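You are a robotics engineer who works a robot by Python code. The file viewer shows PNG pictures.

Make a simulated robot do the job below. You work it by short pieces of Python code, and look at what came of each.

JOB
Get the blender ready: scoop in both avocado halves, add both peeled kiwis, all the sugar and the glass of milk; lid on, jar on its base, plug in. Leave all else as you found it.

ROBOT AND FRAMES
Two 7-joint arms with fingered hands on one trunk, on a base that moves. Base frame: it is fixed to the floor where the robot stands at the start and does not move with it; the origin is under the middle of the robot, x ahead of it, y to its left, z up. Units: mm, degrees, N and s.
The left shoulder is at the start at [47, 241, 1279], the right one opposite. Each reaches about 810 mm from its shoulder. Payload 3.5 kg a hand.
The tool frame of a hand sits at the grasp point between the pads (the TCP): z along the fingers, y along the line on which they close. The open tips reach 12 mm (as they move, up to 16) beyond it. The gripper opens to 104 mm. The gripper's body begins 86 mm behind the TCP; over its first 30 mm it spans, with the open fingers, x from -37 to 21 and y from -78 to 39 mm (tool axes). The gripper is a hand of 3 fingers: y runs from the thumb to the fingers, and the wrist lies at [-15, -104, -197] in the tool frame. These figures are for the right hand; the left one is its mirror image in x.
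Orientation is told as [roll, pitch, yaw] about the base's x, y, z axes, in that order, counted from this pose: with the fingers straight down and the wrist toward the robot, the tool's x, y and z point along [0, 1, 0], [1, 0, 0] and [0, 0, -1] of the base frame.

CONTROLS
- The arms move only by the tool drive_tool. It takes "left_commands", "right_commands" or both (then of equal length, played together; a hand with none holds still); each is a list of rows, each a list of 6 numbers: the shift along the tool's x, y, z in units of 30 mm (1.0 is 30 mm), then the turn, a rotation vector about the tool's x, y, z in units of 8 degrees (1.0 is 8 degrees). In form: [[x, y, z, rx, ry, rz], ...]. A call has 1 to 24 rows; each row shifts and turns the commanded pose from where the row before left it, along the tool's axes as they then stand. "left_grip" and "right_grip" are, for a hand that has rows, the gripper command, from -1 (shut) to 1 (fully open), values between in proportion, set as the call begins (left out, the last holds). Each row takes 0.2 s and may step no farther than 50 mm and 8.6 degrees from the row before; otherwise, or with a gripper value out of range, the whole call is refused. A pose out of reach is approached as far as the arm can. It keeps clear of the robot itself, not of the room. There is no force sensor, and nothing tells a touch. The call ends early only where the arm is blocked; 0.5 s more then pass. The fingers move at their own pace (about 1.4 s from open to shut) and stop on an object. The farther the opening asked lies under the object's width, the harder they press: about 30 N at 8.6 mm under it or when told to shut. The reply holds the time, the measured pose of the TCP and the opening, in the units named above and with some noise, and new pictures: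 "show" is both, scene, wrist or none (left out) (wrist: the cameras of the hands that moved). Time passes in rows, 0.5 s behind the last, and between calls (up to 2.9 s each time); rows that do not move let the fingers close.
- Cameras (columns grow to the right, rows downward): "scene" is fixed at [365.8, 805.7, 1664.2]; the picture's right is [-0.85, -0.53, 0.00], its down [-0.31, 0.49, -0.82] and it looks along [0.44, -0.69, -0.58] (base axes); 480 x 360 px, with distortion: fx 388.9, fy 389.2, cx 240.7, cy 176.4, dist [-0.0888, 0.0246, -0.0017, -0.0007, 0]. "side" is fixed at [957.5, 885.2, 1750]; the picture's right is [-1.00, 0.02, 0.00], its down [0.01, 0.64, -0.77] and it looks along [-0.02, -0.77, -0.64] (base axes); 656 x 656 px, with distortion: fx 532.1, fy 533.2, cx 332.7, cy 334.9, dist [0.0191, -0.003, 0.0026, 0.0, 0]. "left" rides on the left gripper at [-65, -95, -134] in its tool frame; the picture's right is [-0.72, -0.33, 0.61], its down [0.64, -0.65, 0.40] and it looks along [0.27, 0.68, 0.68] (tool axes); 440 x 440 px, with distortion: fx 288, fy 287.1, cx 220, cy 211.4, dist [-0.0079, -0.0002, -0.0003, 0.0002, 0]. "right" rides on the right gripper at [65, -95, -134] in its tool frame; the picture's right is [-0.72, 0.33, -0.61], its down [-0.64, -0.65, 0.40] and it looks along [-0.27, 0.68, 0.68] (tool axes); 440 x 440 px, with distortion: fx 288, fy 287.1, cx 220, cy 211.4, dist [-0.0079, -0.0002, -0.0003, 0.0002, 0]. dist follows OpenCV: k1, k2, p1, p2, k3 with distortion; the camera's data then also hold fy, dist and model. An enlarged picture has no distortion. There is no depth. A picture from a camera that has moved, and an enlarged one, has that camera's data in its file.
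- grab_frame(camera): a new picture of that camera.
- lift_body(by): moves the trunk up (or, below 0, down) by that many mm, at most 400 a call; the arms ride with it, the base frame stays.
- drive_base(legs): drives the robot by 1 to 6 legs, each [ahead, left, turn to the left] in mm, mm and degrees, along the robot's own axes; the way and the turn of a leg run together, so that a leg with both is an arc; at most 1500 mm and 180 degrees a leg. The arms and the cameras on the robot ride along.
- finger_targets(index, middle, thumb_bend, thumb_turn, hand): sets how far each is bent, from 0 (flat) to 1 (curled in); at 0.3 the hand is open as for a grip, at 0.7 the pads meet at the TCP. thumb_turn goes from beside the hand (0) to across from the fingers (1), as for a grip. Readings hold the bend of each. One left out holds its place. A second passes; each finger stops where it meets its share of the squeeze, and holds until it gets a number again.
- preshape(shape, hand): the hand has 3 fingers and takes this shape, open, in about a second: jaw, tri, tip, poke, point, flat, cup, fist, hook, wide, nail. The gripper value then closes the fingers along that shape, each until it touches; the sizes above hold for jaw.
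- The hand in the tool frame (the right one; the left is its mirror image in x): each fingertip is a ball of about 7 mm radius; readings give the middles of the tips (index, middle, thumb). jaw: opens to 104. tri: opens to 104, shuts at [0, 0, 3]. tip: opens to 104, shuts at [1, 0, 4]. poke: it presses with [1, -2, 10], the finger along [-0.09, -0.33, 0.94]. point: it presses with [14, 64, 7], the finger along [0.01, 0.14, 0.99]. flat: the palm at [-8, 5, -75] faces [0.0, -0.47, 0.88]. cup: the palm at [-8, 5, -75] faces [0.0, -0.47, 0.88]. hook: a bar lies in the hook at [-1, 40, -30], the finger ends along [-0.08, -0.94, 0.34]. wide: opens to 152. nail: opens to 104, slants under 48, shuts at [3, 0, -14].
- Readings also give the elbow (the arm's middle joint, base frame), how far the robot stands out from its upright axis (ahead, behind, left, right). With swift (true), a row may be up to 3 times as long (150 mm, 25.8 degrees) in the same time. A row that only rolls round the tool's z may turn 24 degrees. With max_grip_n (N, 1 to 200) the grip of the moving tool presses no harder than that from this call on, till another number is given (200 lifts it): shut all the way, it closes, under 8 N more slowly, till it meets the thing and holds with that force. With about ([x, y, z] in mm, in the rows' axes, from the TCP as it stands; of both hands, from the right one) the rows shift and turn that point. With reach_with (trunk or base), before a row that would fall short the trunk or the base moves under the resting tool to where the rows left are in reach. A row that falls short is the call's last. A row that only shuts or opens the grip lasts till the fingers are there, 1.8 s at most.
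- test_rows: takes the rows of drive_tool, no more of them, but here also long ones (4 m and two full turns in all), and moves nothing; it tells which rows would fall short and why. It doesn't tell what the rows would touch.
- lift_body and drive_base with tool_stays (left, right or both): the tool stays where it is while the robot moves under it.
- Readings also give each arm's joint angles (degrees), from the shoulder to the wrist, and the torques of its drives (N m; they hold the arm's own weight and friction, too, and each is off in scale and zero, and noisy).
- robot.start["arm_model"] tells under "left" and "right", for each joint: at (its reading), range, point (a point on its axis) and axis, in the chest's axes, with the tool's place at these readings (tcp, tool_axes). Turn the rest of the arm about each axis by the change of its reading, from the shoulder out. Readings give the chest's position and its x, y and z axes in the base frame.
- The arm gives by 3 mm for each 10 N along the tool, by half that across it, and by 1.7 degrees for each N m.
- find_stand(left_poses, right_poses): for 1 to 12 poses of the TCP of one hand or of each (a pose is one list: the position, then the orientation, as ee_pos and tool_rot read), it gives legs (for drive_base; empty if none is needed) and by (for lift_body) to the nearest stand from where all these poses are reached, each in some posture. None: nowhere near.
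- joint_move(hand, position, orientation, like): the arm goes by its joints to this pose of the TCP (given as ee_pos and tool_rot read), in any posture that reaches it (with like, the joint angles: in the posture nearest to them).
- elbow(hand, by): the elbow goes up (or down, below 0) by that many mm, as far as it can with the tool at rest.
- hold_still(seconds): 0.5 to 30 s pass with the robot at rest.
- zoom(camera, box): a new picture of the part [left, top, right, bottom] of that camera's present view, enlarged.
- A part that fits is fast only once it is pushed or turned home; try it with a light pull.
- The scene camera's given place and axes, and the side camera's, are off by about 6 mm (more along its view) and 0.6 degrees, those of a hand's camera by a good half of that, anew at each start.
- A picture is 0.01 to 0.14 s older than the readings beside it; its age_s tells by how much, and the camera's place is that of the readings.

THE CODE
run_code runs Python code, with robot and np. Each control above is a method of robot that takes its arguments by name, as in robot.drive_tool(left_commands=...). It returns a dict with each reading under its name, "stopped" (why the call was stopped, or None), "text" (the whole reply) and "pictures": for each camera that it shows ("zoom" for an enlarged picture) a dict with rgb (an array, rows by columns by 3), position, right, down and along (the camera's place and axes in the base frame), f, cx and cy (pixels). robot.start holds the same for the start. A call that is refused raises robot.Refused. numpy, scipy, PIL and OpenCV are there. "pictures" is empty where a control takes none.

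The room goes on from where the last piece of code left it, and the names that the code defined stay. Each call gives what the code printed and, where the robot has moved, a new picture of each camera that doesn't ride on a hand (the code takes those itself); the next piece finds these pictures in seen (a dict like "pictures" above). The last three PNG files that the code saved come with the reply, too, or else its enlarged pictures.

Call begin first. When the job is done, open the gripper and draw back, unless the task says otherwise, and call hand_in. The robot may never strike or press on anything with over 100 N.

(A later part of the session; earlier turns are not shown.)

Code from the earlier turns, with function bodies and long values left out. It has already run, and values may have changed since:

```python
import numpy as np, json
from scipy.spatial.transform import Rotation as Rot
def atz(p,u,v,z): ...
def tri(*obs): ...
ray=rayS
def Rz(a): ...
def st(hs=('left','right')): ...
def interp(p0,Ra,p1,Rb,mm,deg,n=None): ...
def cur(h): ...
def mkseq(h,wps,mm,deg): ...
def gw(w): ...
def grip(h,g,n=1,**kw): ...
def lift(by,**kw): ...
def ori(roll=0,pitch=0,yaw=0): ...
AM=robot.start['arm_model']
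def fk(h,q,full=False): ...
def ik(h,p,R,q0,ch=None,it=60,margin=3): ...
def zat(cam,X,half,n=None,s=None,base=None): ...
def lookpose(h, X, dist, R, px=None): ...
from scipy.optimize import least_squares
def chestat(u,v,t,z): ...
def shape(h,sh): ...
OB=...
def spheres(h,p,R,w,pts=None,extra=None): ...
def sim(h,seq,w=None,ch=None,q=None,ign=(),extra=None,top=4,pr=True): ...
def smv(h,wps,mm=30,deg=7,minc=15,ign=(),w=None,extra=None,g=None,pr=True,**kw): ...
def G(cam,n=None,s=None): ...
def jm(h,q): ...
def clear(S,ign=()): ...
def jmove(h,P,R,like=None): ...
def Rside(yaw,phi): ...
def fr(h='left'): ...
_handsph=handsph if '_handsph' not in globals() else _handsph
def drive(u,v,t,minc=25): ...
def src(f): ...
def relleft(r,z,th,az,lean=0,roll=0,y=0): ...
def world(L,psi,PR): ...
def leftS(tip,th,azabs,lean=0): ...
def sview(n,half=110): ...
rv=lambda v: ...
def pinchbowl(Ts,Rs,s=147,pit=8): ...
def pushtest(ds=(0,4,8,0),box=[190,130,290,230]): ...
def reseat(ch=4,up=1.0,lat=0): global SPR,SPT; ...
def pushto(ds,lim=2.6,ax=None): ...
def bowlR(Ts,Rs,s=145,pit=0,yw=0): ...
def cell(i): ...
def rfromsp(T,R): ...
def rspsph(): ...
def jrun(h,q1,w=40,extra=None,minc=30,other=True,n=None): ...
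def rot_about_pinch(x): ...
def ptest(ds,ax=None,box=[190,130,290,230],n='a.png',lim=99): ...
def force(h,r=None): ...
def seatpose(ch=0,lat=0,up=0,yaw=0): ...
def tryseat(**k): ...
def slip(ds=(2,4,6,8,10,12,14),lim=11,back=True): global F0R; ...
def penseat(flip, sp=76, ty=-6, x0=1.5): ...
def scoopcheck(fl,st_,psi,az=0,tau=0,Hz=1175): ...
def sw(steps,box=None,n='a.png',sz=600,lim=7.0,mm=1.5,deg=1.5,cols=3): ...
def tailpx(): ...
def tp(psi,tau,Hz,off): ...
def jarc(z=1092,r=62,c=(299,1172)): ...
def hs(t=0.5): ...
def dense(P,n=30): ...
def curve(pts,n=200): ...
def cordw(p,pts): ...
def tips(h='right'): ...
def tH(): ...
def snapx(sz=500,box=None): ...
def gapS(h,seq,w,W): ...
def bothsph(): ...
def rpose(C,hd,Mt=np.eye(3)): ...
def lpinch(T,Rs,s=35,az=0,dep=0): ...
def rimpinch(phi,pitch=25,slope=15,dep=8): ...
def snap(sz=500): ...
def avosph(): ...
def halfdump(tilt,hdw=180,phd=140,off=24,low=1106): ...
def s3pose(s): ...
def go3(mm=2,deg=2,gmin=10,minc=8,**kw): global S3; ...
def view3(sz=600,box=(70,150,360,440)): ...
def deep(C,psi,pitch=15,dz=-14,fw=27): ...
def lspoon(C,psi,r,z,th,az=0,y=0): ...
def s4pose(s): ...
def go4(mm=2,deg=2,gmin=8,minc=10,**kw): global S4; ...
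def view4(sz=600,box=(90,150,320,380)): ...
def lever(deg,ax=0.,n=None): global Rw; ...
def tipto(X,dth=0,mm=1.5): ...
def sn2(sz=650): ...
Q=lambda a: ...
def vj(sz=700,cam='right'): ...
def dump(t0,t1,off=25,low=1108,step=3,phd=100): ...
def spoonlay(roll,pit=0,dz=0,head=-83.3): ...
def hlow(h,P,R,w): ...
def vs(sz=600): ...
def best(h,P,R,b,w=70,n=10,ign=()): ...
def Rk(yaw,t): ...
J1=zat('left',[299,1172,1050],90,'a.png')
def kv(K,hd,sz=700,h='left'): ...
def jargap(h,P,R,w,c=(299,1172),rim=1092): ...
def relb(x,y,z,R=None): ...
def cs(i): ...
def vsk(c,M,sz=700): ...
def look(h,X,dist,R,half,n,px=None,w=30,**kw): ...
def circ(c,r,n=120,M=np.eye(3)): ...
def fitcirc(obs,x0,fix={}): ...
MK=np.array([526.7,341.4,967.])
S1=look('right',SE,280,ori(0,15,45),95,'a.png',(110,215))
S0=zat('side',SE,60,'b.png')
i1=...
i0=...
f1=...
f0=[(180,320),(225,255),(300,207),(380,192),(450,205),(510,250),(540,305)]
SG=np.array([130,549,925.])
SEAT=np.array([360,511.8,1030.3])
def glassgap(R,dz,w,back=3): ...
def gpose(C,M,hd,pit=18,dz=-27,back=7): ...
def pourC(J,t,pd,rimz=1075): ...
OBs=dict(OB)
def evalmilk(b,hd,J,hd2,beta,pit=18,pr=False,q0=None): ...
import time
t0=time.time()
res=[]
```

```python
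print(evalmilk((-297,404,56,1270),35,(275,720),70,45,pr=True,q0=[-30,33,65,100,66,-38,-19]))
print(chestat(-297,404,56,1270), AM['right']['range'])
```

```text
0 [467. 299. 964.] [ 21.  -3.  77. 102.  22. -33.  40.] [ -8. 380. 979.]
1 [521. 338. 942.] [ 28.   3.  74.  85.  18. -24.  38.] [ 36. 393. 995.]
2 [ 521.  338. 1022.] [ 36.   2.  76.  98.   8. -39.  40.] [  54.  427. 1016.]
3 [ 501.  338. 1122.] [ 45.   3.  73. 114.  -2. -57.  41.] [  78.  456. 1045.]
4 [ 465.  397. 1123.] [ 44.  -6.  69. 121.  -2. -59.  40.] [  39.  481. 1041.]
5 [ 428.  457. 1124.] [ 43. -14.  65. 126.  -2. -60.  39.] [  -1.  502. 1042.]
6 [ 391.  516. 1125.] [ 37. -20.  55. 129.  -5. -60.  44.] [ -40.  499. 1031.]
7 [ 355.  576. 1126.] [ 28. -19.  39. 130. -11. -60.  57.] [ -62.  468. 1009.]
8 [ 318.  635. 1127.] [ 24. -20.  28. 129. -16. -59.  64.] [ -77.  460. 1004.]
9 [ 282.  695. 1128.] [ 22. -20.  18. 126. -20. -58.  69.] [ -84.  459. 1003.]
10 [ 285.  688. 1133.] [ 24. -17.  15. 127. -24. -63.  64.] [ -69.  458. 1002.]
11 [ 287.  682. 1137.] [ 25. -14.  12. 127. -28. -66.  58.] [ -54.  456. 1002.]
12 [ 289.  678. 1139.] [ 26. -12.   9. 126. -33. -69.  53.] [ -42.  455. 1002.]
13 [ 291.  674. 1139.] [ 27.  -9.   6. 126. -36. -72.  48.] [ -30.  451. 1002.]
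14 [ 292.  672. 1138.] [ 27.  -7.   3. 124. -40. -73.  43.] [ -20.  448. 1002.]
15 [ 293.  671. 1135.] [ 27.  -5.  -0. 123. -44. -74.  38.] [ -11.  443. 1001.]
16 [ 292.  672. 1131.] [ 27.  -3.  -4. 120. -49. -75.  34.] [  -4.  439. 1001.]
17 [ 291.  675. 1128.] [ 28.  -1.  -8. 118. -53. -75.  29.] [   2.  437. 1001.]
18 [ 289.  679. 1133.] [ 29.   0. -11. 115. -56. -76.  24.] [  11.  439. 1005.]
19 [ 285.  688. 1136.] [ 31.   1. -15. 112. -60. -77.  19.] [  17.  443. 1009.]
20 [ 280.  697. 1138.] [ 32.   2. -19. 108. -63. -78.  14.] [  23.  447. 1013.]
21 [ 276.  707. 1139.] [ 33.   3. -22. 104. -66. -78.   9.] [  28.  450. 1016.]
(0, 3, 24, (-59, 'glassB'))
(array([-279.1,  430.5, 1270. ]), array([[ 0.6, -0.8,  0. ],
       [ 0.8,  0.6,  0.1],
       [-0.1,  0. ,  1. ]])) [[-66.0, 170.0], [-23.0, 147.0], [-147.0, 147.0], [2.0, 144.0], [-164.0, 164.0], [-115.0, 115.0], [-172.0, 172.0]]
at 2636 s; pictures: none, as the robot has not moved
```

```python
def selfmotion(h,P,R,q,ch=None,step=8,n=30):
    q,e,ea,pts=ik(h,P,R,q,ch)
    if e+ea>1: return []
    out=[(q,pts)]
    for sg in (1,-1):
        qq=q.copy(); prev=None; L=[]
        for i in range(n):
            p,T,pt,axs=fk(h,qq,True); Jm=np.r_[np.cross(axs,p-pt).T/300,axs.T]; nv=np.linalg.svd(Jm)[2][-1]
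            if prev is None: nv=nv*sg*np.sign(nv[2] if abs(nv[2])>1e-3 else 1)
            elif nv@prev<0: nv=-nv
            prev=nv; qn,e,ea,pts=ik(h,P,R,qq+nv*step,ch)
            if e+ea>1 or np.linalg.norm(qn-qq)<step*.4: break
            qq=qn; L.append((qq,pts))
        out=out+L if sg==1 else L[::-1]+out
    return out
def follow(h,seq,q,ch,w,ign=(),pr=False):
    mj=99; mc=(999,''); em=0; s6=99
    for i,(P,R) in enumerate(seq):
        q,e,ea,pts=ik(h,P,R,q,ch); em=max(em,e+3*ea); mj=min(mj,jm(h,q)); s6=min(s6,abs(q[5]))
        c_=min((round(v[0]),k_,i) for k_,v in clear(spheres(h,P,R,w,pts),ign).items()); mc=min(mc,c_)
        if pr: print(i,P.round(),q.round(),pts[3].round(),c_)
    return round(em),round(mj),round(s6),mc
def milkseq(hd,J,hd2,beta,pit):
    I=np.eye(3); P0,R_=gpose(MK,I,hd,pit); C,M=pourC(J,0,hd2+beta); P2,R2=gpose(C,I,hd2,pit)
    return [(P0,R_),(P0+[0,0,90],R_),(P0+[-20,0,190],R_)]+interp(P0+[-20,0,190],R_,P2,R2,80,15)+[gpose(*pourC(J,t,hd2+beta),hd2,pit) for t in range(15,121,15)]
for k_ in ('jar','spout','jhandle'): OB.pop(k_,None)
OB['jar']=[275,720,63,1076]
for b in ((-297,404,56,1270),(-293,450,40,1290)):
  ch=chestat(*b)
  for hd,pit in ((35,18),(45,25)):
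    P0,R_=gpose(MK,np.eye(3),hd,pit); sm=selfmotion('right',P0,R_,[0,30,40,90,40,-40,0],ch,step=12)
    print(b,hd,pit)
    for q,pts in sm[::2]: print('   ',q.round(),pts[3].round(),follow('right',milkseq(hd,(275,720),70,45,pit),q,ch,74,('counter','milk')))
OB.clear(); OB.update(OBs)
```

```text
(-297, 404, 56, 1270) 35 18
    [-15.  44.  17.  85. -33. -43. 169.] [  84.  155. 1059.] (0, 3, 43, (1, 'glassB', 8))
    [-10.  35.  25.  85. -33. -37. 156.] [  61.  179. 1029.] (0, 3, 37, (-14, 'glassB', 8))
    [ -4.  26.  35.  85. -30. -31. 138.] [  41.  217. 1003.] (0, 4, 31, (-40, 'glassB', 8))
    [  2.  18.  43.  85. -24. -26. 119.] [ 30. 255. 988.] (0, 8, 26, (-50, 'glassB', 12))
    [  8.  13.  51.  85. -15. -23. 100.] [ 25. 291. 981.] (0, 13, 23, (-59, 'glassB', 14))
    [ 14.   9.  58.  85.  -5. -22.  81.] [ 24. 324. 980.] (0, 10, 22, (-31, 'glassB', 4))
    [ 20.   6.  65.  85.   6. -22.  62.] [ 27. 355. 984.] (0, 3, 22, (-47, 'glassB', 2))
    [ 26.   3.  72.  85.  16. -23.  43.] [ 34. 385. 993.] (0, 3, 23, (-56, 'glassB', 1))
    [ 34.   1.  81.  85.  24. -26.  24.] [  45.  417. 1007.] (0, 3, 26, (-58, 'glassB', 1))
    [ 43.   1.  91.  85.  30. -31.   6.] [  62.  447. 1030.] (0, 3, 31, (-64, 'glassB', 0))
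    [ 53.   2. 103.  85.  33. -37. -11.] [  86.  473. 1063.] (204, 3, 37, (-53, 'glassB', 0))
    [ 64.   6. 115.  85.  33. -43. -27.] [ 117.  487. 1103.] (204, 3, 43, (-36, 'glassB', 0))
    [ 74.  12. 128.  85.  30. -50. -42.] [ 150.  484. 1148.] (204, 3, 50, (-11, 'glassB', 0))
    [ 83.  21. 140.  85.  26. -56. -57.] [ 182.  464. 1191.] (204, 3, 50, (13, 'jar', 13))
(-297, 404, 56, 1270) 45 25
    [-26.  56.  16.  86. -21. -35. 169.] [ 110.  122. 1115.] (82, 3, 35, (13, 'jar', 13))
    [-20.  47.  23.  86. -17. -32. 152.] [  87.  135. 1079.] (82, 3, 32, (13, 'jar', 13))
    [-15.  39.  30.  86. -10. -30. 132.] [  68.  158. 1046.] (0, 3, 30, (-15, 'glassB', 13))
    [ -9.  31.  37.  86.  -3. -29. 113.] [  53.  187. 1021.] (0, 3, 29, (-29, 'glassB', 8))
    [ -2.  25.  44.  86.   5. -29.  93.] [  44.  222. 1002.] (0, 4, 29, (-54, 'glassB', 11))
    [  5.  19.  52.  86.  12. -30.  74.] [ 39. 261. 990.] (0, 13, 30, (-50, 'glassB', 14))
    [ 13.  13.  60.  86.  18. -33.  55.] [ 40. 306. 986.] (0, 8, 33, (-28, 'glassB', 4))
    [ 23.   9.  70.  86.  22. -37.  37.] [ 48. 353. 992.] (0, 3, 37, (-47, 'glassB', 2))
    [ 33.   6.  82.  86.  24. -41.  19.] [  64.  398. 1010.] (0, 3, 41, (-59, 'glassB', 1))
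    [ 45.   6.  94.  86.  23. -46.   3.] [  87.  436. 1040.] (0, 3, 46, (-75, 'glassB', 0))
    [ 57.   8. 106.  86.  21. -51. -13.] [ 116.  462. 1080.] (0, 3, 51, (-50, 'glassB', 0))
    [ 68.  13. 118.  86.  17. -55. -29.] [ 147.  471. 1126.] (231, 3, 41, (-13, 'glassB', 0))
    [ 79.  20. 130.  86.  12. -59. -44.] [ 178.  461. 1175.] (231, 3, 41, (13, 'jar', 13))
    [ 89.  29. 140.  86.   6. -61. -60.] [ 205.  432. 1219.] (231, 3, 41, (13, 'jar', 13))
(-293, 450, 40, 1290) 35 18
    [ 11.  41.  -8.  71. -39. -36. 169.] [  68.  182. 1066.] (0, 3, 36, (-9, 'glassB', 8))
    [ 11.  32.   6.  71. -40. -29. 154.] [  48.  210. 1040.] (0, 11, 29, (-12, 'glassB', 8))
    [ 14.  23.  19.  71. -37. -23. 137.] [  35.  244. 1023.] (0, 14, 23, (-14, 'glassB', 12))
    [ 17.  17.  28.  71. -30. -19. 119.] [  28.  276. 1016.] (0, 18, 19, (-27, 'glassB', 13))
    [ 20.  12.  36.  71. -20. -16.  99.] [  25.  302. 1014.] (0, 20, 16, (-16, 'glassB', 15))
    [ 23.   8.  43.  71.  -8. -15.  80.] [  25.  324. 1015.] (0, 4, 15, (-14, 'glassB', 3))
    [ 26.   5.  49.  71.   4. -15.  61.] [  27.  344. 1019.] (0, 3, 15, (-29, 'glassB', 1))
    [ 30.   2.  56.  71.  16. -15.  42.] [  31.  364. 1025.] (0, 3, 15, (-50, 'glassB', 1))
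    [ 35.  -1.  64.  71.  26. -17.  23.] [  37.  385. 1035.] (0, 3, 17, (-38, 'glassB', 0))
    [ 41.  -3.  74.  71.  35. -21.   4.] [  48.  408. 1050.] (0, 3, 21, (-50, 'glassB', 0))
    [ 49.  -5.  86.  71.  39. -26. -13.] [  64.  430. 1074.] (0, 3, 26, (-61, 'glassB', 0))
    [ 58.  -4. 100.  71.  39. -33. -29.] [  87.  446. 1105.] (266, 3, 33, (-51, 'glassB', 0))
    [ 67.  -1. 115.  71.  37. -39. -43.] [ 113.  450. 1141.] (266, 3, 39, (-31, 'glassB', 0))
    [ 76.   5. 130.  71.  32. -46. -56.] [ 140.  440. 1177.] (266, 3, 46, (-5, 'glassB', 0))
    [ 83.  12. 144.  71.  27. -51. -69.] [ 163.  417. 1207.] (266, 3, 51, (13, 'jar', 13))
(-293, 450, 40, 1290) 45 25
    [ 13.  56. -23.  72. -24. -30. 169.] [  97.  144. 1118.] (0, 3, 30, (9, 'glassB', 8))
    [ 10.  50. -12.  72. -21. -28. 156.] [  83.  152. 1096.] (0, 4, 28, (7, 'glassB', 8))
    [  9.  43.   0.  72. -16. -25. 138.] [  67.  170. 1071.] (0, 5, 25, (-2, 'glassB', 8))
    [ 10.  35.  10.  72.  -9. -23. 119.] [  54.  193. 1050.] (0, 7, 23, (-10, 'glassB', 8))
    [ 12.  29.  20.  72.  -0. -23. 100.] [  45.  220. 1035.] (0, 12, 23, (-26, 'glassB', 11))
    [ 15.  22.  28.  72.   8. -23.  80.] [  40.  249. 1025.] (0, 21, 23, (-19, 'glassB', 14))
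    [ 20.  16.  38.  72.  15. -25.  61.] [  38.  282. 1020.] (0, 6, 25, (-9, 'glassB', 4))
    [ 25.  10.  48.  72.  21. -27.  42.] [  40.  319. 1022.] (0, 3, 27, (-19, 'glassB', 3))
    [ 33.   5.  60.  72.  24. -31.  24.] [  49.  356. 1033.] (0, 3, 31, (-38, 'glassB', 1))
    [ 41.   1.  73.  72.  25. -35.   7.] [  64.  391. 1054.] (0, 3, 35, (-41, 'glassB', 0))
    [ 51.  -0.  88.  72.  24. -40.  -9.] [  84.  418. 1083.] (0, 3, 40, (-48, 'glassB', 0))
    [ 61.   1. 102.  72.  21. -44. -24.] [ 108.  433. 1119.] (288, 3, 44, (-23, 'glassB', 0))
    [ 71.   4. 117.  72.  17. -48. -38.] [ 134.  434. 1158.] (288, 3, 48, (0, 'glassB', 0))
    [ 80.  10. 132.  72.  12. -51. -53.] [ 159.  419. 1197.] (288, 3, 50, (13, 'jar', 13))
    [ 86.  17. 144.  72.   6. -52. -66.] [ 178.  394. 1227.] (288, 3, 50, (13, 'jar', 13))
at 2636 s; pictures: none, as the robot has not moved
```

```python
for k_ in ('jar','spout','jhandle'): OB.pop(k_,None)
J=(290,730); OB['jar']=[*J,63,1076]; res=[]; t0=time.time()
for b in ((-297,404,56,1360),(-293,450,40,1360),(-293,450,50,1410),(-290,520,35,1370),(-293,450,25,1370)):
  ch=chestat(*b)
  for hd,pit in ((35,20),(45,25)):
    P0,R_=gpose(MK,np.eye(3),hd,pit); sm=selfmotion('right',P0,R_,[0,30,40,90,40,-40,0],ch,step=20)
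    sm=[x for x in sm if x[1][3][1]<330]
    for q,pts in sm:
      for hd2,beta in ((60,90),(70,45),(50,45),(70,0),(80,-90),(80,-45)):
        r_=follow('right',milkseq(hd,J,hd2,beta,pit),q,ch,74,('counter','milk','jar'))
        if r_[0]<2: res.append((min(r_[1],r_[2]*1.5,r_[3][0]),b,hd,pit,hd2,beta,q.round().astype(int).tolist(),r_))
OB.clear(); OB.update(OBs); print(time.time()-t0)
for r_ in sorted(res,key=lambda x:-x[0])[:25]: print(r_)
```

```text
145.05485343933105
(22, (-297, 404, 56, 1360), 45, 25, 80, -90, [-3, 32, 25, 63, -38, -15, 150], (0, 22, 15, (24, 'timer', 0)))
(18.0, (-297, 404, 56, 1360), 45, 25, 80, -90, [-1, 29, 31, 63, -29, -12, 133], (0, 25, 12, (18, 'glassB', 14)))
(16, (-297, 404, 56, 1360), 45, 25, 70, 45, [1, 26, 36, 63, -19, -11, 117], (0, 16, 11, (17, 'glassB', 10)))
(15, (-297, 404, 56, 1360), 35, 20, 70, 45, [6, 20, 39, 62, -62, -15, 157], (0, 15, 15, (17, 'glassB', 8)))
(15.0, (-297, 404, 56, 1360), 35, 20, 70, 45, [10, 16, 48, 62, -59, -10, 144], (0, 21, 10, (15, 'glassB', 12)))
(15.0, (-297, 404, 56, 1360), 45, 25, 70, 45, [5, 22, 44, 63, 3, -10, 86], (0, 20, 10, (24, 'timer', 0)))
(15.0, (-293, 450, 50, 1410), 45, 25, 70, 45, [17, 24, 47, 35, -51, 10, 126], (0, 16, 10, (24, 'timer', 0)))
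(15.0, (-293, 450, 50, 1410), 45, 25, 80, -90, [17, 24, 47, 35, -51, 10, 126], (0, 16, 10, (24, 'timer', 0)))
(13.5, (-293, 450, 40, 1360), 45, 25, 70, 45, [18, 30, 8, 50, -41, -9, 146], (0, 17, 9, (24, 'timer', 0)))
(13.5, (-293, 450, 40, 1360), 45, 25, 80, -90, [18, 30, 8, 50, -41, -9, 146], (0, 26, 9, (24, 'timer', 0)))
(13.5, (-293, 450, 50, 1410), 45, 25, 70, 45, [16, 26, 41, 35, -35, 9, 116], (0, 20, 9, (24, 'timer', 0)))
(13.5, (-293, 450, 50, 1410), 45, 25, 80, -90, [16, 26, 41, 35, -35, 9, 116], (0, 30, 9, (24, 'timer', 0)))
(12, (-297, 404, 56, 1360), 45, 25, 70, 45, [-1, 29, 31, 63, -29, -12, 133], (0, 12, 12, (24, 'timer', 0)))
(12, (-293, 450, 50, 1410), 45, 25, 70, 45, [13, 29, 28, 35, 13, 8, 82], (0, 12, 8, (24, 'timer', 0)))
(12.0, (-293, 450, 50, 1410), 45, 25, 70, 45, [14, 28, 32, 35, -3, 8, 94], (0, 24, 8, (24, 'timer', 0)))
(12, (-293, 450, 50, 1410), 45, 25, 80, -90, [14, 28, 32, 35, -3, 8, 94], (0, 12, 8, (24, 'timer', 0)))
(12.0, (-293, 450, 50, 1410), 45, 25, 70, 45, [15, 27, 37, 35, -19, 8, 105], (0, 27, 8, (24, 'timer', 0)))
(12.0, (-293, 450, 50, 1410), 45, 25, 80, -90, [15, 27, 37, 35, -19, 8, 105], (0, 21, 8, (24, 'timer', 0)))
(11, (-293, 450, 40, 1360), 45, 25, 70, 45, [17, 34, 1, 50, -49, -11, 161], (0, 11, 11, (24, 'timer', 0)))
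(11, (-293, 450, 40, 1360), 45, 25, 80, -90, [17, 34, 1, 50, -49, -11, 161], (0, 11, 11, (24, 'timer', 0)))
(10.5, (-293, 450, 40, 1360), 45, 25, 70, 45, [18, 28, 14, 50, -31, -7, 130], (0, 18, 7, (24, 'timer', 0)))
(10.5, (-293, 450, 40, 1360), 45, 25, 80, -90, [18, 28, 14, 50, -31, -7, 130], (0, 24, 7, (24, 'timer', 0)))
(10, (-297, 404, 56, 1360), 45, 25, 70, 45, [-3, 32, 25, 63, -38, -15, 150], (0, 10, 15, (24, 'timer', 0)))
(9, (-297, 404, 56, 1360), 35, 20, 50, 45, [6, 20, 39, 62, -62, -15, 157], (0, 12, 15, (9, 'glassA', 16)))
(9, (-297, 404, 56, 1360), 35, 20, 50, 45, [10, 16, 48, 62, -59, -10, 144], (0, 14, 10, (9, 'glassA', 16)))
at 2636 s; pictures: none, as the robot has not moved
```

```python
lift(92); Pt,Rt=relb(500,-230,1260,ori(0,-25,25)); jmove('right',Pt,Rt,like=[40,40,-25,115,50,-70,20])
drive(-270,900,56); drive(-253,1250,0); st()
JC=np.array([299,1172,1035.])
for hd in (55,65):
  for pit in (5,12):
    R=Rside(hd,pit); P=JC-R[:,2]*5
    sim('right',mkseq('right',[(P-R[:,2]*150+[0,0,100],R),(P-R[:,2]*120,R),(P,R)],20,5),w=150,ign=('jar','spout'))
```

```text
t 2640.5 base [-294.8  406.9   56. ] chest [-289.2  417.9 1362.8] trunk [-455.0, 299.0]
right [ 174.1  693.  1259.1] rpy [ -0.1 -24.8  80.8] w 30.9 jaw q [ 51.4  62.3 -33.8 123.9  57.3 -59.1  28.3] elb [ 212.5  264.4 1278.8]
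drive clearance (153, 'jar')
drive clearance (131, 'jar')
t 2648.4 base [-251.1 1252.4   -0.4] chest [-239.3 1252.9 1362.1] trunk [-456.0, 298.0]
left [ 249.  1497.3 1271. ] rpy [ -0.  -24.7 -20.5] w 40.3 jaw q [ 46.7  57.9 -23.9 124.8  54.4 -68.   28.3] elb [ -76.2 1742.7 1259. ]
right [ 247.  1018.1 1260.1] rpy [ -0.1 -25.   24.5] w 30.9 jaw q [ 51.2  62.4 -33.7 123.9  57.4 -59.   28.3] elb [ -92.1  751.7 1279.8]
right ikerr 0.0 q [  6.5   6.3 -17.6  88.2  18.6  -4.6  75.6] elb [-170.5  987.8 1063.5] [('kbowl', (33, 30, 35)), ('jhandle', (39, 30, 32)), ('glassA', (63, 23, 38)), ('shell1', (72, 25, 13))]
right ikerr 0.0 q [  6.6   6.5 -17.5  93.2   6.9 -15.1  83.4] elb [-169.8  986.4 1063.8] [('jhandle', (39, 29, 32)), ('kbowl', (48, 29, 35)), ('glassA', (70, 23, 38)), ('shell1', (88, 25, 14))]
right ikerr 0.0 q [ 16.3  22.5 -34.6  84.2  53.2   1.9  60.4] elb [-128.2  911.5 1091. ] [('glassA', (4, 22, 38)), ('kbowl', (26, 29, 36)), ('jhandle', (52, 29, 32)), ('shell1', (71, 25, 11))]
right ikerr 0.0 q [ 13.3  18.5 -26.3  89.3  36.7 -11.5  67.2] elb [-139.1  928.5 1081.8] [('glassA', (16, 22, 38)), ('kbowl', (42, 28, 36)), ('jhandle', (52, 28, 32)), ('shell1', (88, 25, 12))]
at 2648 s; pictures: scene, side
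```

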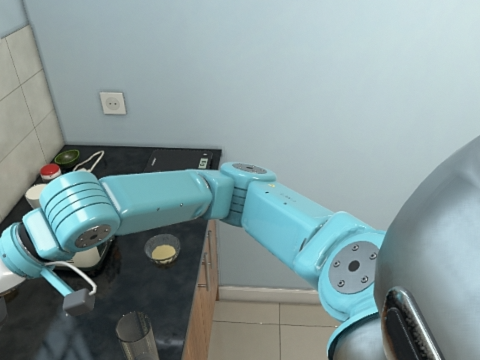

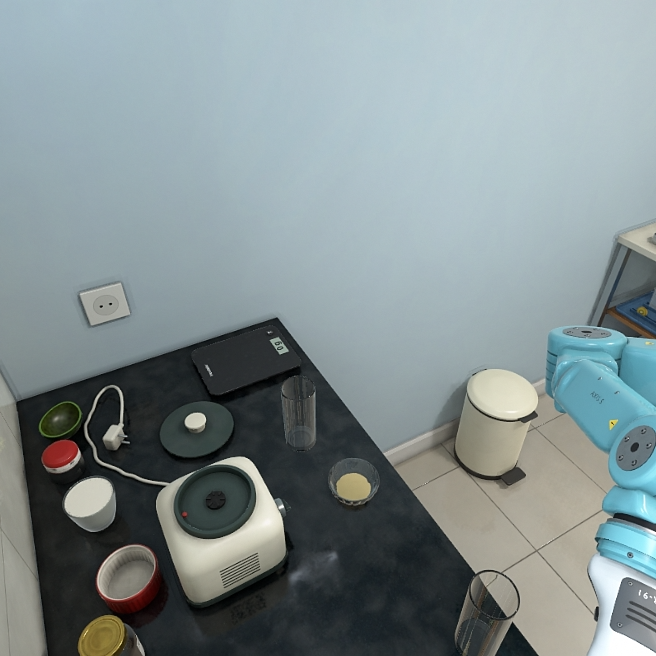

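```python
def RsideL(yaw,phi): return Rside(yaw,phi)@Rz(180)
Rl_=RsideL(-35,0); Pl_=lookpose('left',JC-[0,0,30],330,Rl_,(300,200)); print(Pl_)
smv('left',[(Pl_+[0,0,110],Rl_),(Pl_,Rl_)],25,6,w=40,minc=25)
RJ=Rside(55,12); PJ=JC-RJ[:,2]*5
smv('right',[(PJ-RJ[:,2]*150+[0,0,100],RJ),(PJ-RJ[:,2]*125,RJ)],22,5,w=100,g=1,minc=20); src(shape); shape('wide','right'); grip('right',1,4); fr('right'); st()
L1=zat('left',JC-[0,0,30],130,'a.png'); R1_=G('right','b.png',s=2)
```

```text
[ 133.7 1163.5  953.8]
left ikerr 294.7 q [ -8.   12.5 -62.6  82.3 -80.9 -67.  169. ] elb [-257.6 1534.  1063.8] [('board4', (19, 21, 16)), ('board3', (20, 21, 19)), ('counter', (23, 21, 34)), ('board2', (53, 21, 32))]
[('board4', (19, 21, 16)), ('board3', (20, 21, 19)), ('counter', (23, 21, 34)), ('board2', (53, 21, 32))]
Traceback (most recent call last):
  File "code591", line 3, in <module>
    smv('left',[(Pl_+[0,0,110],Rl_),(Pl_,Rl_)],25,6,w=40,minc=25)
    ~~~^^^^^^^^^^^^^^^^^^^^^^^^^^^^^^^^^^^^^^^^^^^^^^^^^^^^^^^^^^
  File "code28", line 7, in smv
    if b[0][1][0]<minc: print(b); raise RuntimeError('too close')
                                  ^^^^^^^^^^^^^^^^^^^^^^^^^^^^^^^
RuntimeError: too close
at 2648 s; pictures: none, as the robot has not moved
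```

```python
for yaw,pit,d in ((-80,5,330),(-95,5,330),(-70,10,380),(-90,15,380)):
    Rl_=RsideL(yaw,pit); Pl_=lookpose('left',JC-[0,0,20],d,Rl_,(320,200)); print(yaw,Pl_.round(),(Pl_+Rl_@[-65,-95,-134]).round(),end=' ')
    sim('left',mkseq('left',[(Pl_+[0,0,110],Rl_),(Pl_,Rl_)],25,6),w=40)
```

```text
-80 [ 184. 1298.  960.] [  69. 1407. 1037.] left ikerr 0.2 q [ 26.1  35.4 -74.4  80.7  59.8  28.7  68.8] elb [-103.8 1644.9 1125.4] [('counter', (19, 19, 36)), ('jhandle', (50, 19, 9)), ('rack0', (50, 18, 43)), ('board4', (61, 19, 19))]
-95 [ 221. 1323.  960.] [ 137. 1459. 1037.] left ikerr 0.0 q [ 16.2  12.  -14.1  58.9 115.7 -52.7 -24.3] elb [-118.9 1548.9 1080.7] [('rack0', (-4, 17, 42)), ('rack1', (2, 19, 38)), ('counter', (12, 19, 38)), ('rack2', (24, 16, 38))]
-70 [ 122. 1309.  980.] [  -8. 1390. 1067.] left ikerr 0.0 q [-13.3  23.5 -29.8 103.7  27.    3.7  68.9] elb [-268.8 1600.8 1082.7] [('counter', (60, 18, 16)), ('board4', (94, 18, 19)), ('jhandle', (112, 12, 19)), ('board3', (119, 18, 19))]
-90 [ 180. 1363.  997.] [  85. 1476. 1094.] left ikerr 0.0 q [  2.   27.1 -17.2  91.8 104.2 -35.5  -3.2] elb [-190.8 1623.3 1089.1] [('rack0', (-21, 17, 38)), ('rack1', (10, 17, 38)), ('rack2', (52, 17, 38)), ('rackb0', (59, 17, 38))]
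at 2648 s; pictures: none, as the robot has not moved
```

```python
Rl_=RsideL(-70,10); Pl_=lookpose('left',JC-[0,0,20],380,Rl_,(320,200))
smv('left',[(Pl_+[0,0,130],Rl_),(Pl_,Rl_)],25,6,w=40,minc=25); L1=zat('left',JC-[0,0,30],110,'a.png')
RJ=Rside(55,12); PJ=JC-RJ[:,2]*5
smv('right',[(PJ-RJ[:,2]*150+[0,0,100],RJ),(PJ-RJ[:,2]*125,RJ)],22,5,w=100,g=1,minc=20); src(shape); shape('wide','right'); grip('right',1,4); fr('right'); st()
R1_=G('right','b.png',s=2)
```

```text
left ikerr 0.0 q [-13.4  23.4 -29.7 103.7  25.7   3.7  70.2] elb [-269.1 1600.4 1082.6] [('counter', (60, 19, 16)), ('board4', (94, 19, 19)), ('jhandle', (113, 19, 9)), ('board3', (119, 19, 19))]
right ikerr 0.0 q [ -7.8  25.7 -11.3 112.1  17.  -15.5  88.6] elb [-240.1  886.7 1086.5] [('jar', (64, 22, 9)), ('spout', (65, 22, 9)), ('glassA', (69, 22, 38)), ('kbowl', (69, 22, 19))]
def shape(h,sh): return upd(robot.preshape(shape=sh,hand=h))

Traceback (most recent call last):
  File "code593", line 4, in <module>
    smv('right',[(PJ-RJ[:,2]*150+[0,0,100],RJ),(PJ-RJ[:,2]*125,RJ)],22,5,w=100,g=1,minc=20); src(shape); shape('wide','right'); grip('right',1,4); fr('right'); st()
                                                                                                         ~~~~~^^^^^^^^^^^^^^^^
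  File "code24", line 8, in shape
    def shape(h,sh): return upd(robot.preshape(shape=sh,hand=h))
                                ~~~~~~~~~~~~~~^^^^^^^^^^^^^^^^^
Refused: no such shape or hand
at 2659 s; pictures: scene, side, a.png
```

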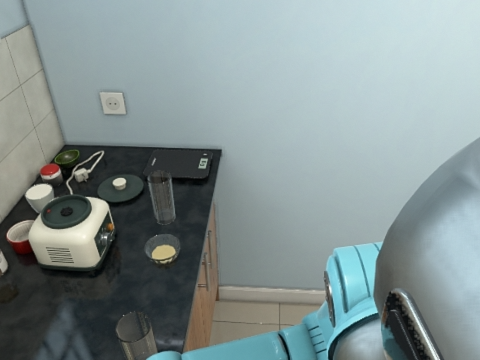

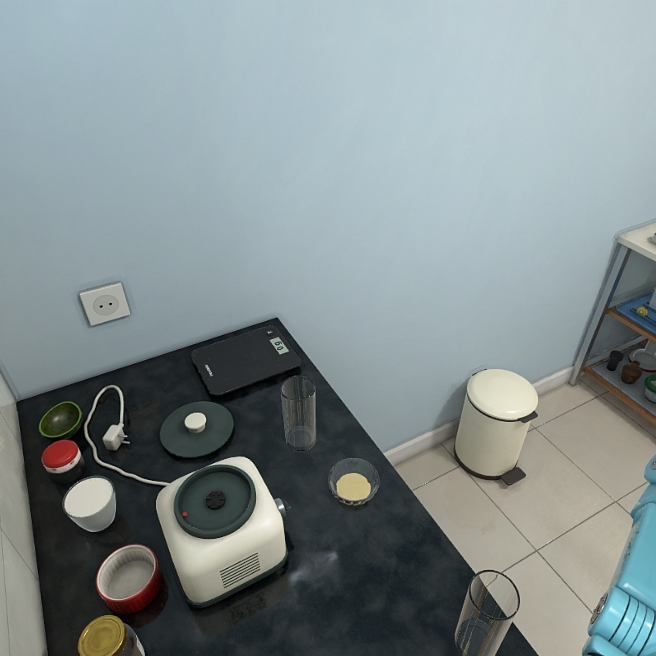

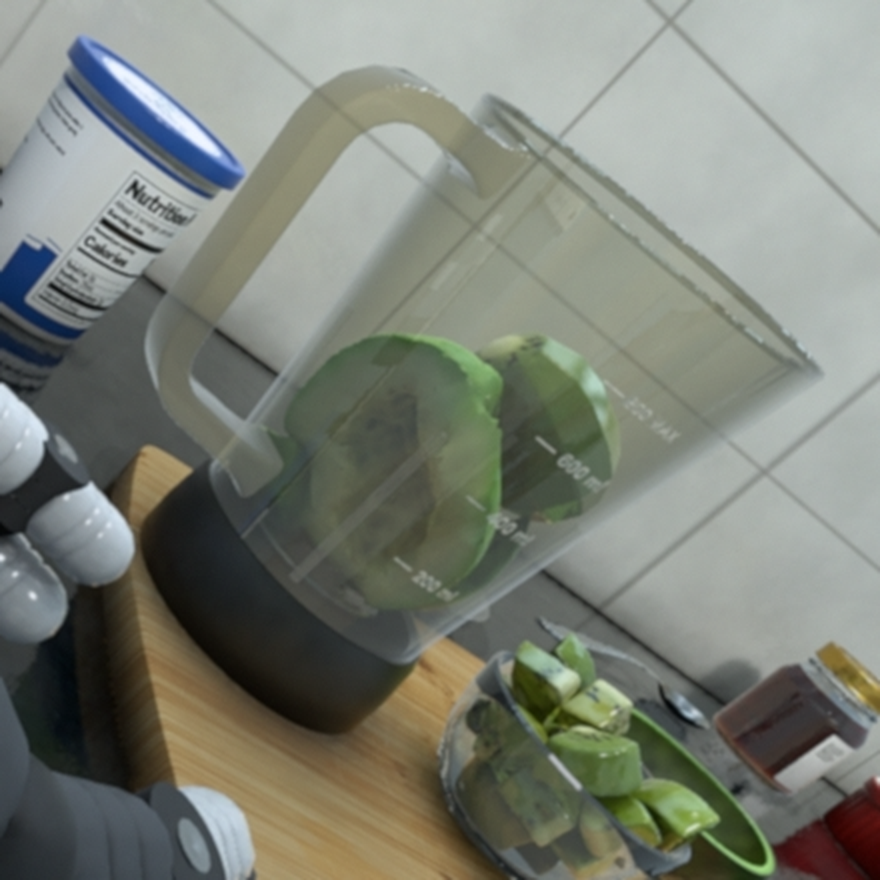

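```python
shape('right','wide'); grip('right',1,4); fr('right'); st()
R1_=G('right','b.png',s=2); L2=zat('left',JC-[0,0,30],130,'a.png')
b1=[(141,530),(150,575),(185,630),(240,685),(295,725),(335,733)]
print('collar foot',fitcirc([(L1,b1)],[299,1172,919,50],fix={0:299,2:919}))
def edge(p,uv,c=(299,1172)):
    o,w=ray(p,*uv); d=np.array(c)-o[:2]; t=d@w[:2]/(w[:2]@w[:2]); X=o+w*t; return np.linalg.norm(X[:2]-c).round(1),X[2].round(1)
for uv in ((141,530),(175,490),(213,457),(300,350),(400,213),(483,97),(358,722),(385,690),(420,652),(530,572),(650,488),(740,428),(822,375)): print(uv,edge(L1,uv))
```

```text
151.7 [[6.1, 82.8, -14.0], [-10.8, 83.5, -13.5], [0.4, -83.8, -14.6]] [0.14, 0.16, 0.0, 1.0]
t 2662.8 base [-251.1 1252.4   -0.3] chest [-239.4 1253.2 1361.8] trunk [-456.0, 298.0]
left [ 122.7 1307.9  980.8] rpy [-80.    0.   19.9] w 40.3 jaw q [-13.2  23.4 -29.9 103.9  28.1   3.5  67.9] elb [-269.8 1599.2 1085.2]
right [ 225.7 1068.2 1062.4] rpy [ 77.9   0.  -34.6] w 151.7 wide q [ -7.8  25.4 -10.9 112.3  19.4 -15.7  85.8] elb [-242.2  887.8 1090.4]
collar foot (array([ 299. , 1174.6,  919. ,   52.1]), np.float64(0.82))
(141, 530) (np.float64(50.3), np.float64(912.1))
(175, 490) (np.float64(51.1), np.float64(931.9))
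(213, 457) (np.float64(49.2), np.float64(950.0))
(300, 350) (np.float64(52.0), np.float64(997.1))
(400, 213) (np.float64(57.9), np.float64(1049.3))
(483, 97) (np.float64(62.8), np.float64(1088.9))
(358, 722) (np.float64(48.1), np.float64(919.4))
(385, 690) (np.float64(46.2), np.float64(934.0))
(420, 652) (np.float64(44.5), np.float64(951.7))
(530, 572) (np.float64(48.4), np.float64(995.4))
(650, 488) (np.float64(52.9), np.float64(1037.6))
(740, 428) (np.float64(56.6), np.float64(1066.0))
(822, 375) (np.float64(60.0), np.float64(1089.8))
at 2663 s; pictures: scene, side, b.png, a.png
```

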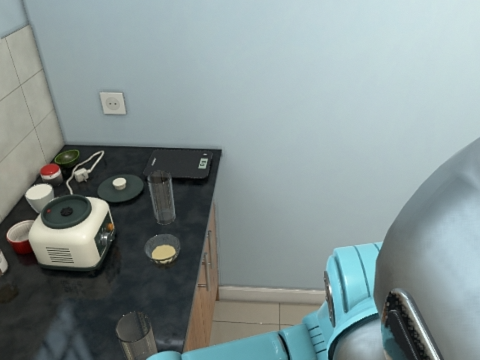

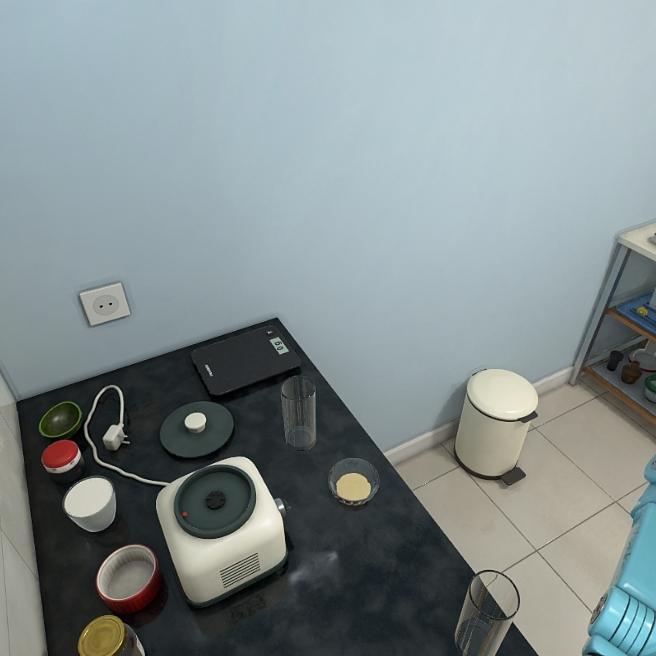

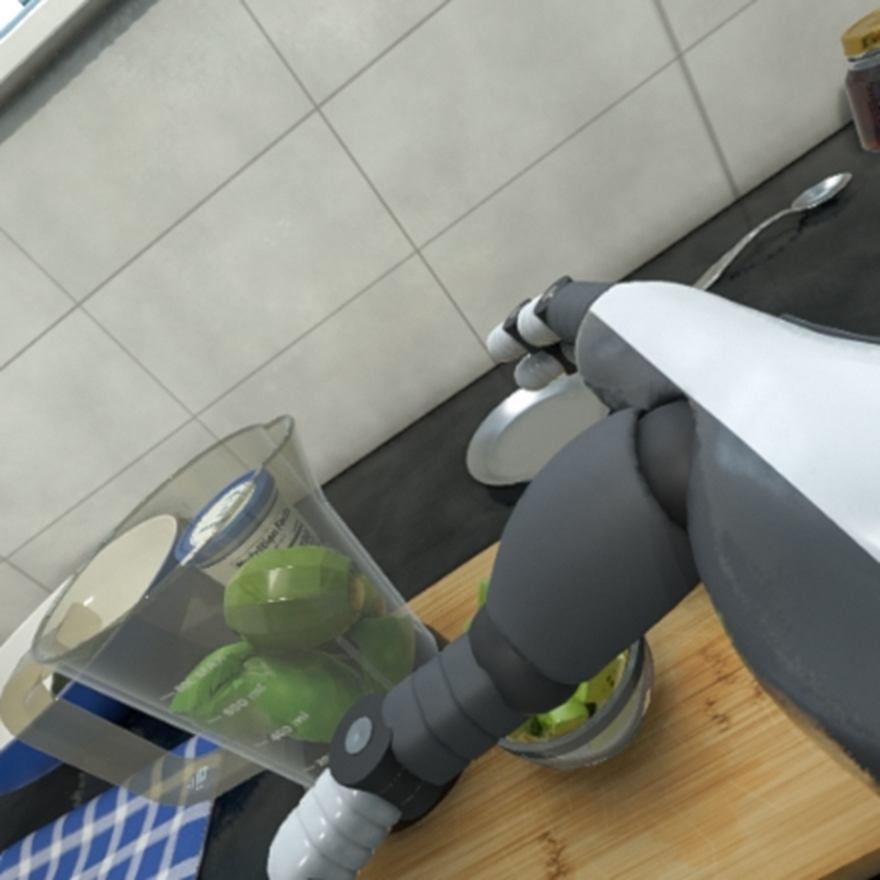

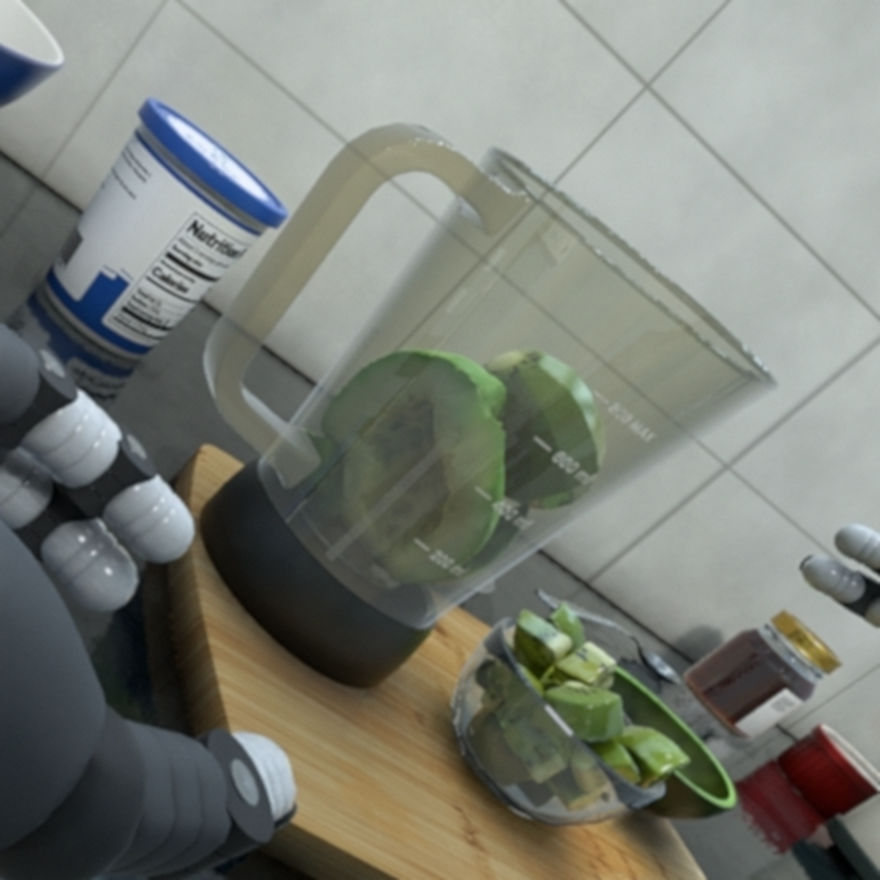

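```python
shape('right','jaw'); grip('right',gw(56),4); grip('left',gw(56),3); fr('right'); fr('left')
# handle in its own vertical plane
def inplane(p,uv,hh,c=(299,1172),off=0):
    o,w=ray(p,*uv); n=Rz(hh)[:,1]; t=((np.r_[c,0]+n*off-o)@n)/(w@n); X=o+w*t; return round((X[:2]-c)@Rz(hh)[:2,0],1),round(X[2],1)
print([inplane(L1,uv,99,off=11) for uv in ((315,90),(375,85),(165,290),(160,385),(240,495),(385,125),(345,150),(205,330),(190,375))])
print('handle top view',[atz(J1,u,v,1082).round().tolist() for u,v in ((757,208),(815,318),(878,150),(878,280))])
p=G('side'); print('base foot corners',[atz(p,u,v,905).round().tolist() for u,v in ((190,607),(288,565))],'top',[atz(p,u,v,1020).round().tolist() for u,v in ((157,500),(250,458),(185,565),(275,520))])
def rjar(z): return np.interp(z,[0,32,78,122,142,172],[49.7,47,50,54.5,57,61.5])
def vpose(h,F,zh,pit,hc=112,sq=0,sqdir=None,w=56):
    R=Rside(zh,pit) if h=='right' else RsideL(zh,pit); sx=1 if h=='right' else -1
    T=np.array([[6*sx,w/2+7.2,3.6],[0,-w/2-7.8,2.8]])@R.T
    f=lambda x:[np.linalg.norm(x+t[:2])-rjar(hc+t[2])-7.3 for t in T]
    x=least_squares(f,-50*R[:2,2]).x; P=np.array(F,float)+[x[0],x[1],hc]
    if sq: P=P+sq*(sqdir if sqdir is not None else Rz(zh)[:,0])
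    return P,R
def jarhands(F,hh,sq=0,pit=22,dr=-17):
    a=Rz(hh+dr/2)[:,0]
    return vpose('left',F,hh+180,pit,sq=sq,sqdir=-a),vpose('right',F,hh+dr,pit,sq=sq,sqdir=a)
for nm,F,b in (('board',(299,1172,918),(-253,1190,0,1360)),('J',(295,745,901),(-283,760,0,1360)),('seat',SEAT+[0,0,15],(-293,520,0,1360))):
    ch=chestat(*b); l,r=jarhands(F,99); print(nm,l[0].round(),r[0].round())
    for h,(P,R) in (('left',l),('right',r)):
        for q,pts in selfmotion(h,P,R,[30,30,-40,70,80,-30,20],ch,step=25):
            if jm(h,q)>15: print('   ',h,q.round(),pts[3].round(),sorted((round(v[0]),k_) for k_,v in clear(spheres(h,P,R,56,pts),('jar','jhandle','spout')).items())[:3])
```

```text
56.2 [[5.7, 34.9, 3.5], [-10.7, 36.1, 3.9], [-0.4, -36.5, 3.0]] [0.49, 0.48, 0.48, 1.0]
54.0 [[-6.6, 35.4, 4.0], [10.8, 35.2, 4.0], [1.1, -35.6, 3.0]] [0.49, 0.49, 0.5, 1.0]
[(np.float64(122.6), np.float64(1061.8)), (np.float64(110.6), np.float64(1071.4)), (np.float64(118.9), np.float64(1000.3)), (np.float64(100.6), np.float64(976.9)), (np.float64(52.5), np.float64(959.5)), (np.float64(100.9), np.float64(1066.0)), (np.float64(105.0), np.float64(1055.5)), (np.float64(101.3), np.float64(997.1)), (np.float64(95.3), np.float64(983.9))]
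handle top view [[283.0, 1237.0, 1082.0], [306.0, 1238.0, 1082.0], [282.0, 1260.0, 1082.0], [305.0, 1251.0, 1082.0]]
base foot corners [[447.0, 577.0, 905.0], [289.0, 600.0, 905.0]] top [[435.0, 454.0, 1020.0], [278.0, 459.0, 1020.0], [435.0, 577.0, 1020.0], [296.0, 584.0, 1020.0]]
board [ 293. 1225. 1030.] [ 294. 1119. 1030.]
    left [ 45.  35. -72.  86.  -8.  -8. 139.] [ -31. 1581. 1173.] [(94, 'board14'), (94, 'board19'), (95, 'rack0')]
    left [ 43.  34. -68.  86.   8.  -8. 120.] [ -38. 1578. 1164.] [(93, 'rack0'), (94, 'board14'), (94, 'board19')]
    left [ 40.  33. -63.  86.  24.  -9. 102.] [ -44. 1574. 1155.] [(92, 'rack0'), (94, 'board14'), (94, 'board19')]
    left [ 36.  31. -58.  86.  39. -10.  83.] [ -53. 1567. 1144.] [(91, 'rack0'), (94, 'board14'), (94, 'board19')]
    left [ 32.  28. -49.  86.  51. -14.  65.] [ -66. 1555. 1128.] [(93, 'rack0'), (94, 'board14'), (94, 'board19')]
    left [ 26.  23. -38.  86.  58. -21.  49.] [ -83. 1531. 1106.] [(94, 'board14'), (94, 'board19'), (96, 'board13')]
    left [ 20.  14. -24.  86.  59. -31.  35.] [-102. 1492. 1085.] [(94, 'board14'), (94, 'board19'), (96, 'board13')]
    left [ 17.   3. -10.  86.  55. -42.  24.] [-115. 1439. 1074.] [(94, 'board14'), (94, 'board19'), (96, 'board13')]
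    right [ 47.  40. -73.  85. -17.  -2. 150.] [ -37.  778. 1186.] [(15, 'glassA'), (46, 'kbowl'), (84, 'shell1')]
    right [ 46.  40. -72.  85.   0.  -2. 132.] [ -39.  778. 1183.] [(15, 'glassA'), (46, 'kbowl'), (84, 'shell1')]
    right [ 45.  39. -71.  85.  18.  -2. 114.] [ -40.  779. 1181.] [(14, 'glassA'), (46, 'kbowl'), (84, 'shell1')]
    right [ 44.  39. -69.  85.  35.  -3.  96.] [ -42.  780. 1178.] [(14, 'glassA'), (46, 'kbowl'), (84, 'shell1')]
    right [ 43.  39. -67.  85.  52.  -4.  78.] [ -46.  782. 1174.] [(13, 'glassA'), (46, 'kbowl'), (84, 'shell1')]
    right [ 40.  38. -62.  85.  66.  -6.  61.] [ -52.  786. 1164.] [(11, 'glassA'), (46, 'kbowl'), (84, 'shell1')]
    right [ 34.  35. -53.  85.  74. -11.  47.] [ -65.  796. 1146.] [(7, 'glassA'), (46, 'kbowl'), (84, 'shell1')]
    right [ 26.  28. -37.  85.  73. -21.  37.] [ -86.  824. 1116.] [(5, 'glassA'), (46, 'kbowl'), (84, 'shell1')]
    right [ 20.  18. -22.  85.  68. -33.  28.] [-104.  866. 1090.] [(10, 'glassA'), (46, 'kbowl'), (84, 'shell1')]
    right [ 17.   6.  -7.  85.  62. -45.  19.] [-114.  920. 1076.] [(20, 'glassA'), (46, 'kbowl'), (84, 'shell1')]
    right [ 17.  -6.   7.  85.  54. -56.  10.] [-113.  976. 1076.] [(27, 'glassA'), (46, 'kbowl'), (84, 'shell1')]
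J [ 289.  798. 1013.] [ 290.  692. 1013.]
    left [ 47.  31. -72.  75. -15.  -2. 146.] [ -49. 1131. 1170.] [(41, 'glassA'), (68, 'shell1'), (88, 'kbowl')]
    left [ 46.  31. -71.  75.   2.  -1. 128.] [ -50. 1130. 1168.] [(41, 'glassA'), (68, 'shell1'), (88, 'kbowl')]
    left [ 46.  30. -70.  75.  20.  -2. 110.] [ -52. 1130. 1167.] [(41, 'glassA'), (68, 'shell1'), (88, 'kbowl')]
    left [ 45.  30. -69.  75.  37.  -2.  92.] [ -53. 1129. 1165.] [(41, 'glassA'), (68, 'shell1'), (88, 'kbowl')]
    left [ 44.  30. -68.  75.  54.  -3.  74.] [ -55. 1128. 1161.] [(41, 'glassA'), (68, 'shell1'), (88, 'kbowl')]
    left [ 42.  29. -64.  75.  69.  -5.  56.] [ -61. 1124. 1154.] [(41, 'glassA'), (68, 'shell1'), (88, 'kbowl')]
    left [ 38.  27. -55.  75.  75.  -9.  44.] [ -72. 1115. 1139.] [(41, 'glassA'), (68, 'shell1'), (88, 'kbowl')]
    left [ 30.  20. -39.  75.  73. -19.  33.] [ -93. 1088. 1113.] [(41, 'glassA'), (68, 'shell1'), (88, 'kbowl')]
    left [ 24.  11. -23.  75.  68. -30.  24.] [-111. 1048. 1092.] [(41, 'glassA'), (68, 'shell1'), (88, 'kbowl')]
    left [ 21.   1.  -7.  75.  60. -41.  15.] [-121. 1000. 1083.] [(41, 'glassA'), (68, 'shell1'), (88, 'kbowl')]
    right [ 46.  34. -70.  74. 148.  -4. -18.] [ -57.  374. 1173.] [(7, 'base'), (24, 'glassB'), (29, 'seat')]
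    right [ 44.  33. -67.  74. 130.  -5.  -2.] [ -60.  376. 1168.] [(7, 'base'), (24, 'glassB'), (29, 'seat')]
    right [ 41.  32. -61.  74. 112.  -7.  13.] [ -67.  381. 1158.] [(7, 'base'), (25, 'glassB'), (29, 'seat')]
    right [ 36.  29. -51.  74.  97. -13.  21.] [ -79.  392. 1141.] [(7, 'base'), (27, 'glassB'), (29, 'seat')]
    right [ 29.  23. -36.  74.  85. -22.  21.] [ -97.  419. 1116.] [(7, 'base'), (29, 'seat'), (30, 'glassB')]
    right [ 24.  14. -20.  74.  75. -33.  17.] [-111.  458. 1095.] [(7, 'base'), (29, 'seat'), (35, 'glassB')]
    right [ 22.   3.  -4.  74.  65. -44.  11.] [-119.  506. 1085.] [(7, 'base'), (29, 'seat'), (39, 'glassB')]
    right [ 23.  -8.  11.  74.  55. -55.   3.] [-117.  555. 1088.] [(7, 'base'), (29, 'seat'), (39, 'glassB')]
seat [ 354.  565. 1157.] [ 355.  458. 1157.]
    left [ 81.  32. -99.  73.  13.  -1. 148.] [   9.  896. 1301.] [(99, 'seat'), (129, 'base'), (143, 'glassA')]
    left [ 81.  32. -98.  73.  31.  -1. 130.] [   8.  896. 1299.] [(99, 'seat'), (129, 'base'), (142, 'glassA')]
    left [ 80.  32. -97.  73.  48.  -2. 112.] [   7.  896. 1297.] [(99, 'seat'), (129, 'base'), (142, 'glassA')]
    left [ 78.  32. -94.  73.  64.  -3.  94.] [   6.  897. 1292.] [(99, 'seat'), (129, 'base'), (140, 'glassA')]
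    left [ 75.  32. -88.  73.  75.  -6.  79.] [   2.  897. 1279.] [(99, 'seat'), (129, 'base'), (136, 'glassA')]
    left [ 66.  31. -73.  73.  76. -14.  68.] [  -8.  892. 1247.] [(99, 'seat'), (126, 'glassA'), (129, 'base')]
    left [ 57.  27. -55.  74.  72. -23.  59.] [ -20.  876. 1210.] [(99, 'seat'), (109, 'glassA'), (129, 'base')]
    left [ 49.  20. -38.  73.  65. -33.  51.] [ -31.  848. 1177.] [(93, 'glassA'), (99, 'seat'), (129, 'base')]
    left [ 44.  11. -22.  74.  58. -43.  42.] [ -41.  808. 1152.] [(86, 'glassA'), (99, 'seat'), (129, 'base')]
    left [ 41.   1.  -6.  74.  49. -53.  33.] [ -46.  761. 1141.] [(93, 'glassA'), (99, 'seat'), (129, 'base')]
    right [ 79.  34. -96.  72. 139.  -3.  20.] [   3.  136. 1295.] [(78, 'side'), (99, 'seat'), (129, 'base')]
    right [ 77.  34. -92.  72. 121.  -5.  36.] [   1.  136. 1288.] [(78, 'side'), (99, 'seat'), (129, 'base')]
    right [ 73.  34. -85.  72. 104.  -8.  48.] [  -3.  136. 1274.] [(78, 'side'), (99, 'seat'), (129, 'base')]
    right [ 66.  32. -72.  72.  91. -15.  53.] [ -12.  141. 1247.] [(82, 'side'), (99, 'seat'), (129, 'base')]
    right [ 57.  29. -55.  72.  80. -24.  50.] [ -22.  156. 1212.] [(96, 'side'), (99, 'seat'), (129, 'base')]
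    right [ 49.  22. -37.  72.  72. -34.  45.] [ -32.  184. 1180.] [(99, 'seat'), (124, 'side'), (129, 'base')]
    right [ 44.  13. -21.  72.  62. -44.  38.] [ -40.  222. 1155.] [(99, 'seat'), (119, 'glassB'), (129, 'base')]
    right [ 42.   2.  -5.  72.  53. -54.  30.] [ -44.  269. 1143.] [(99, 'seat'), (105, 'glassB'), (129, 'base')]
at 2667 s; pictures: scene, side
```

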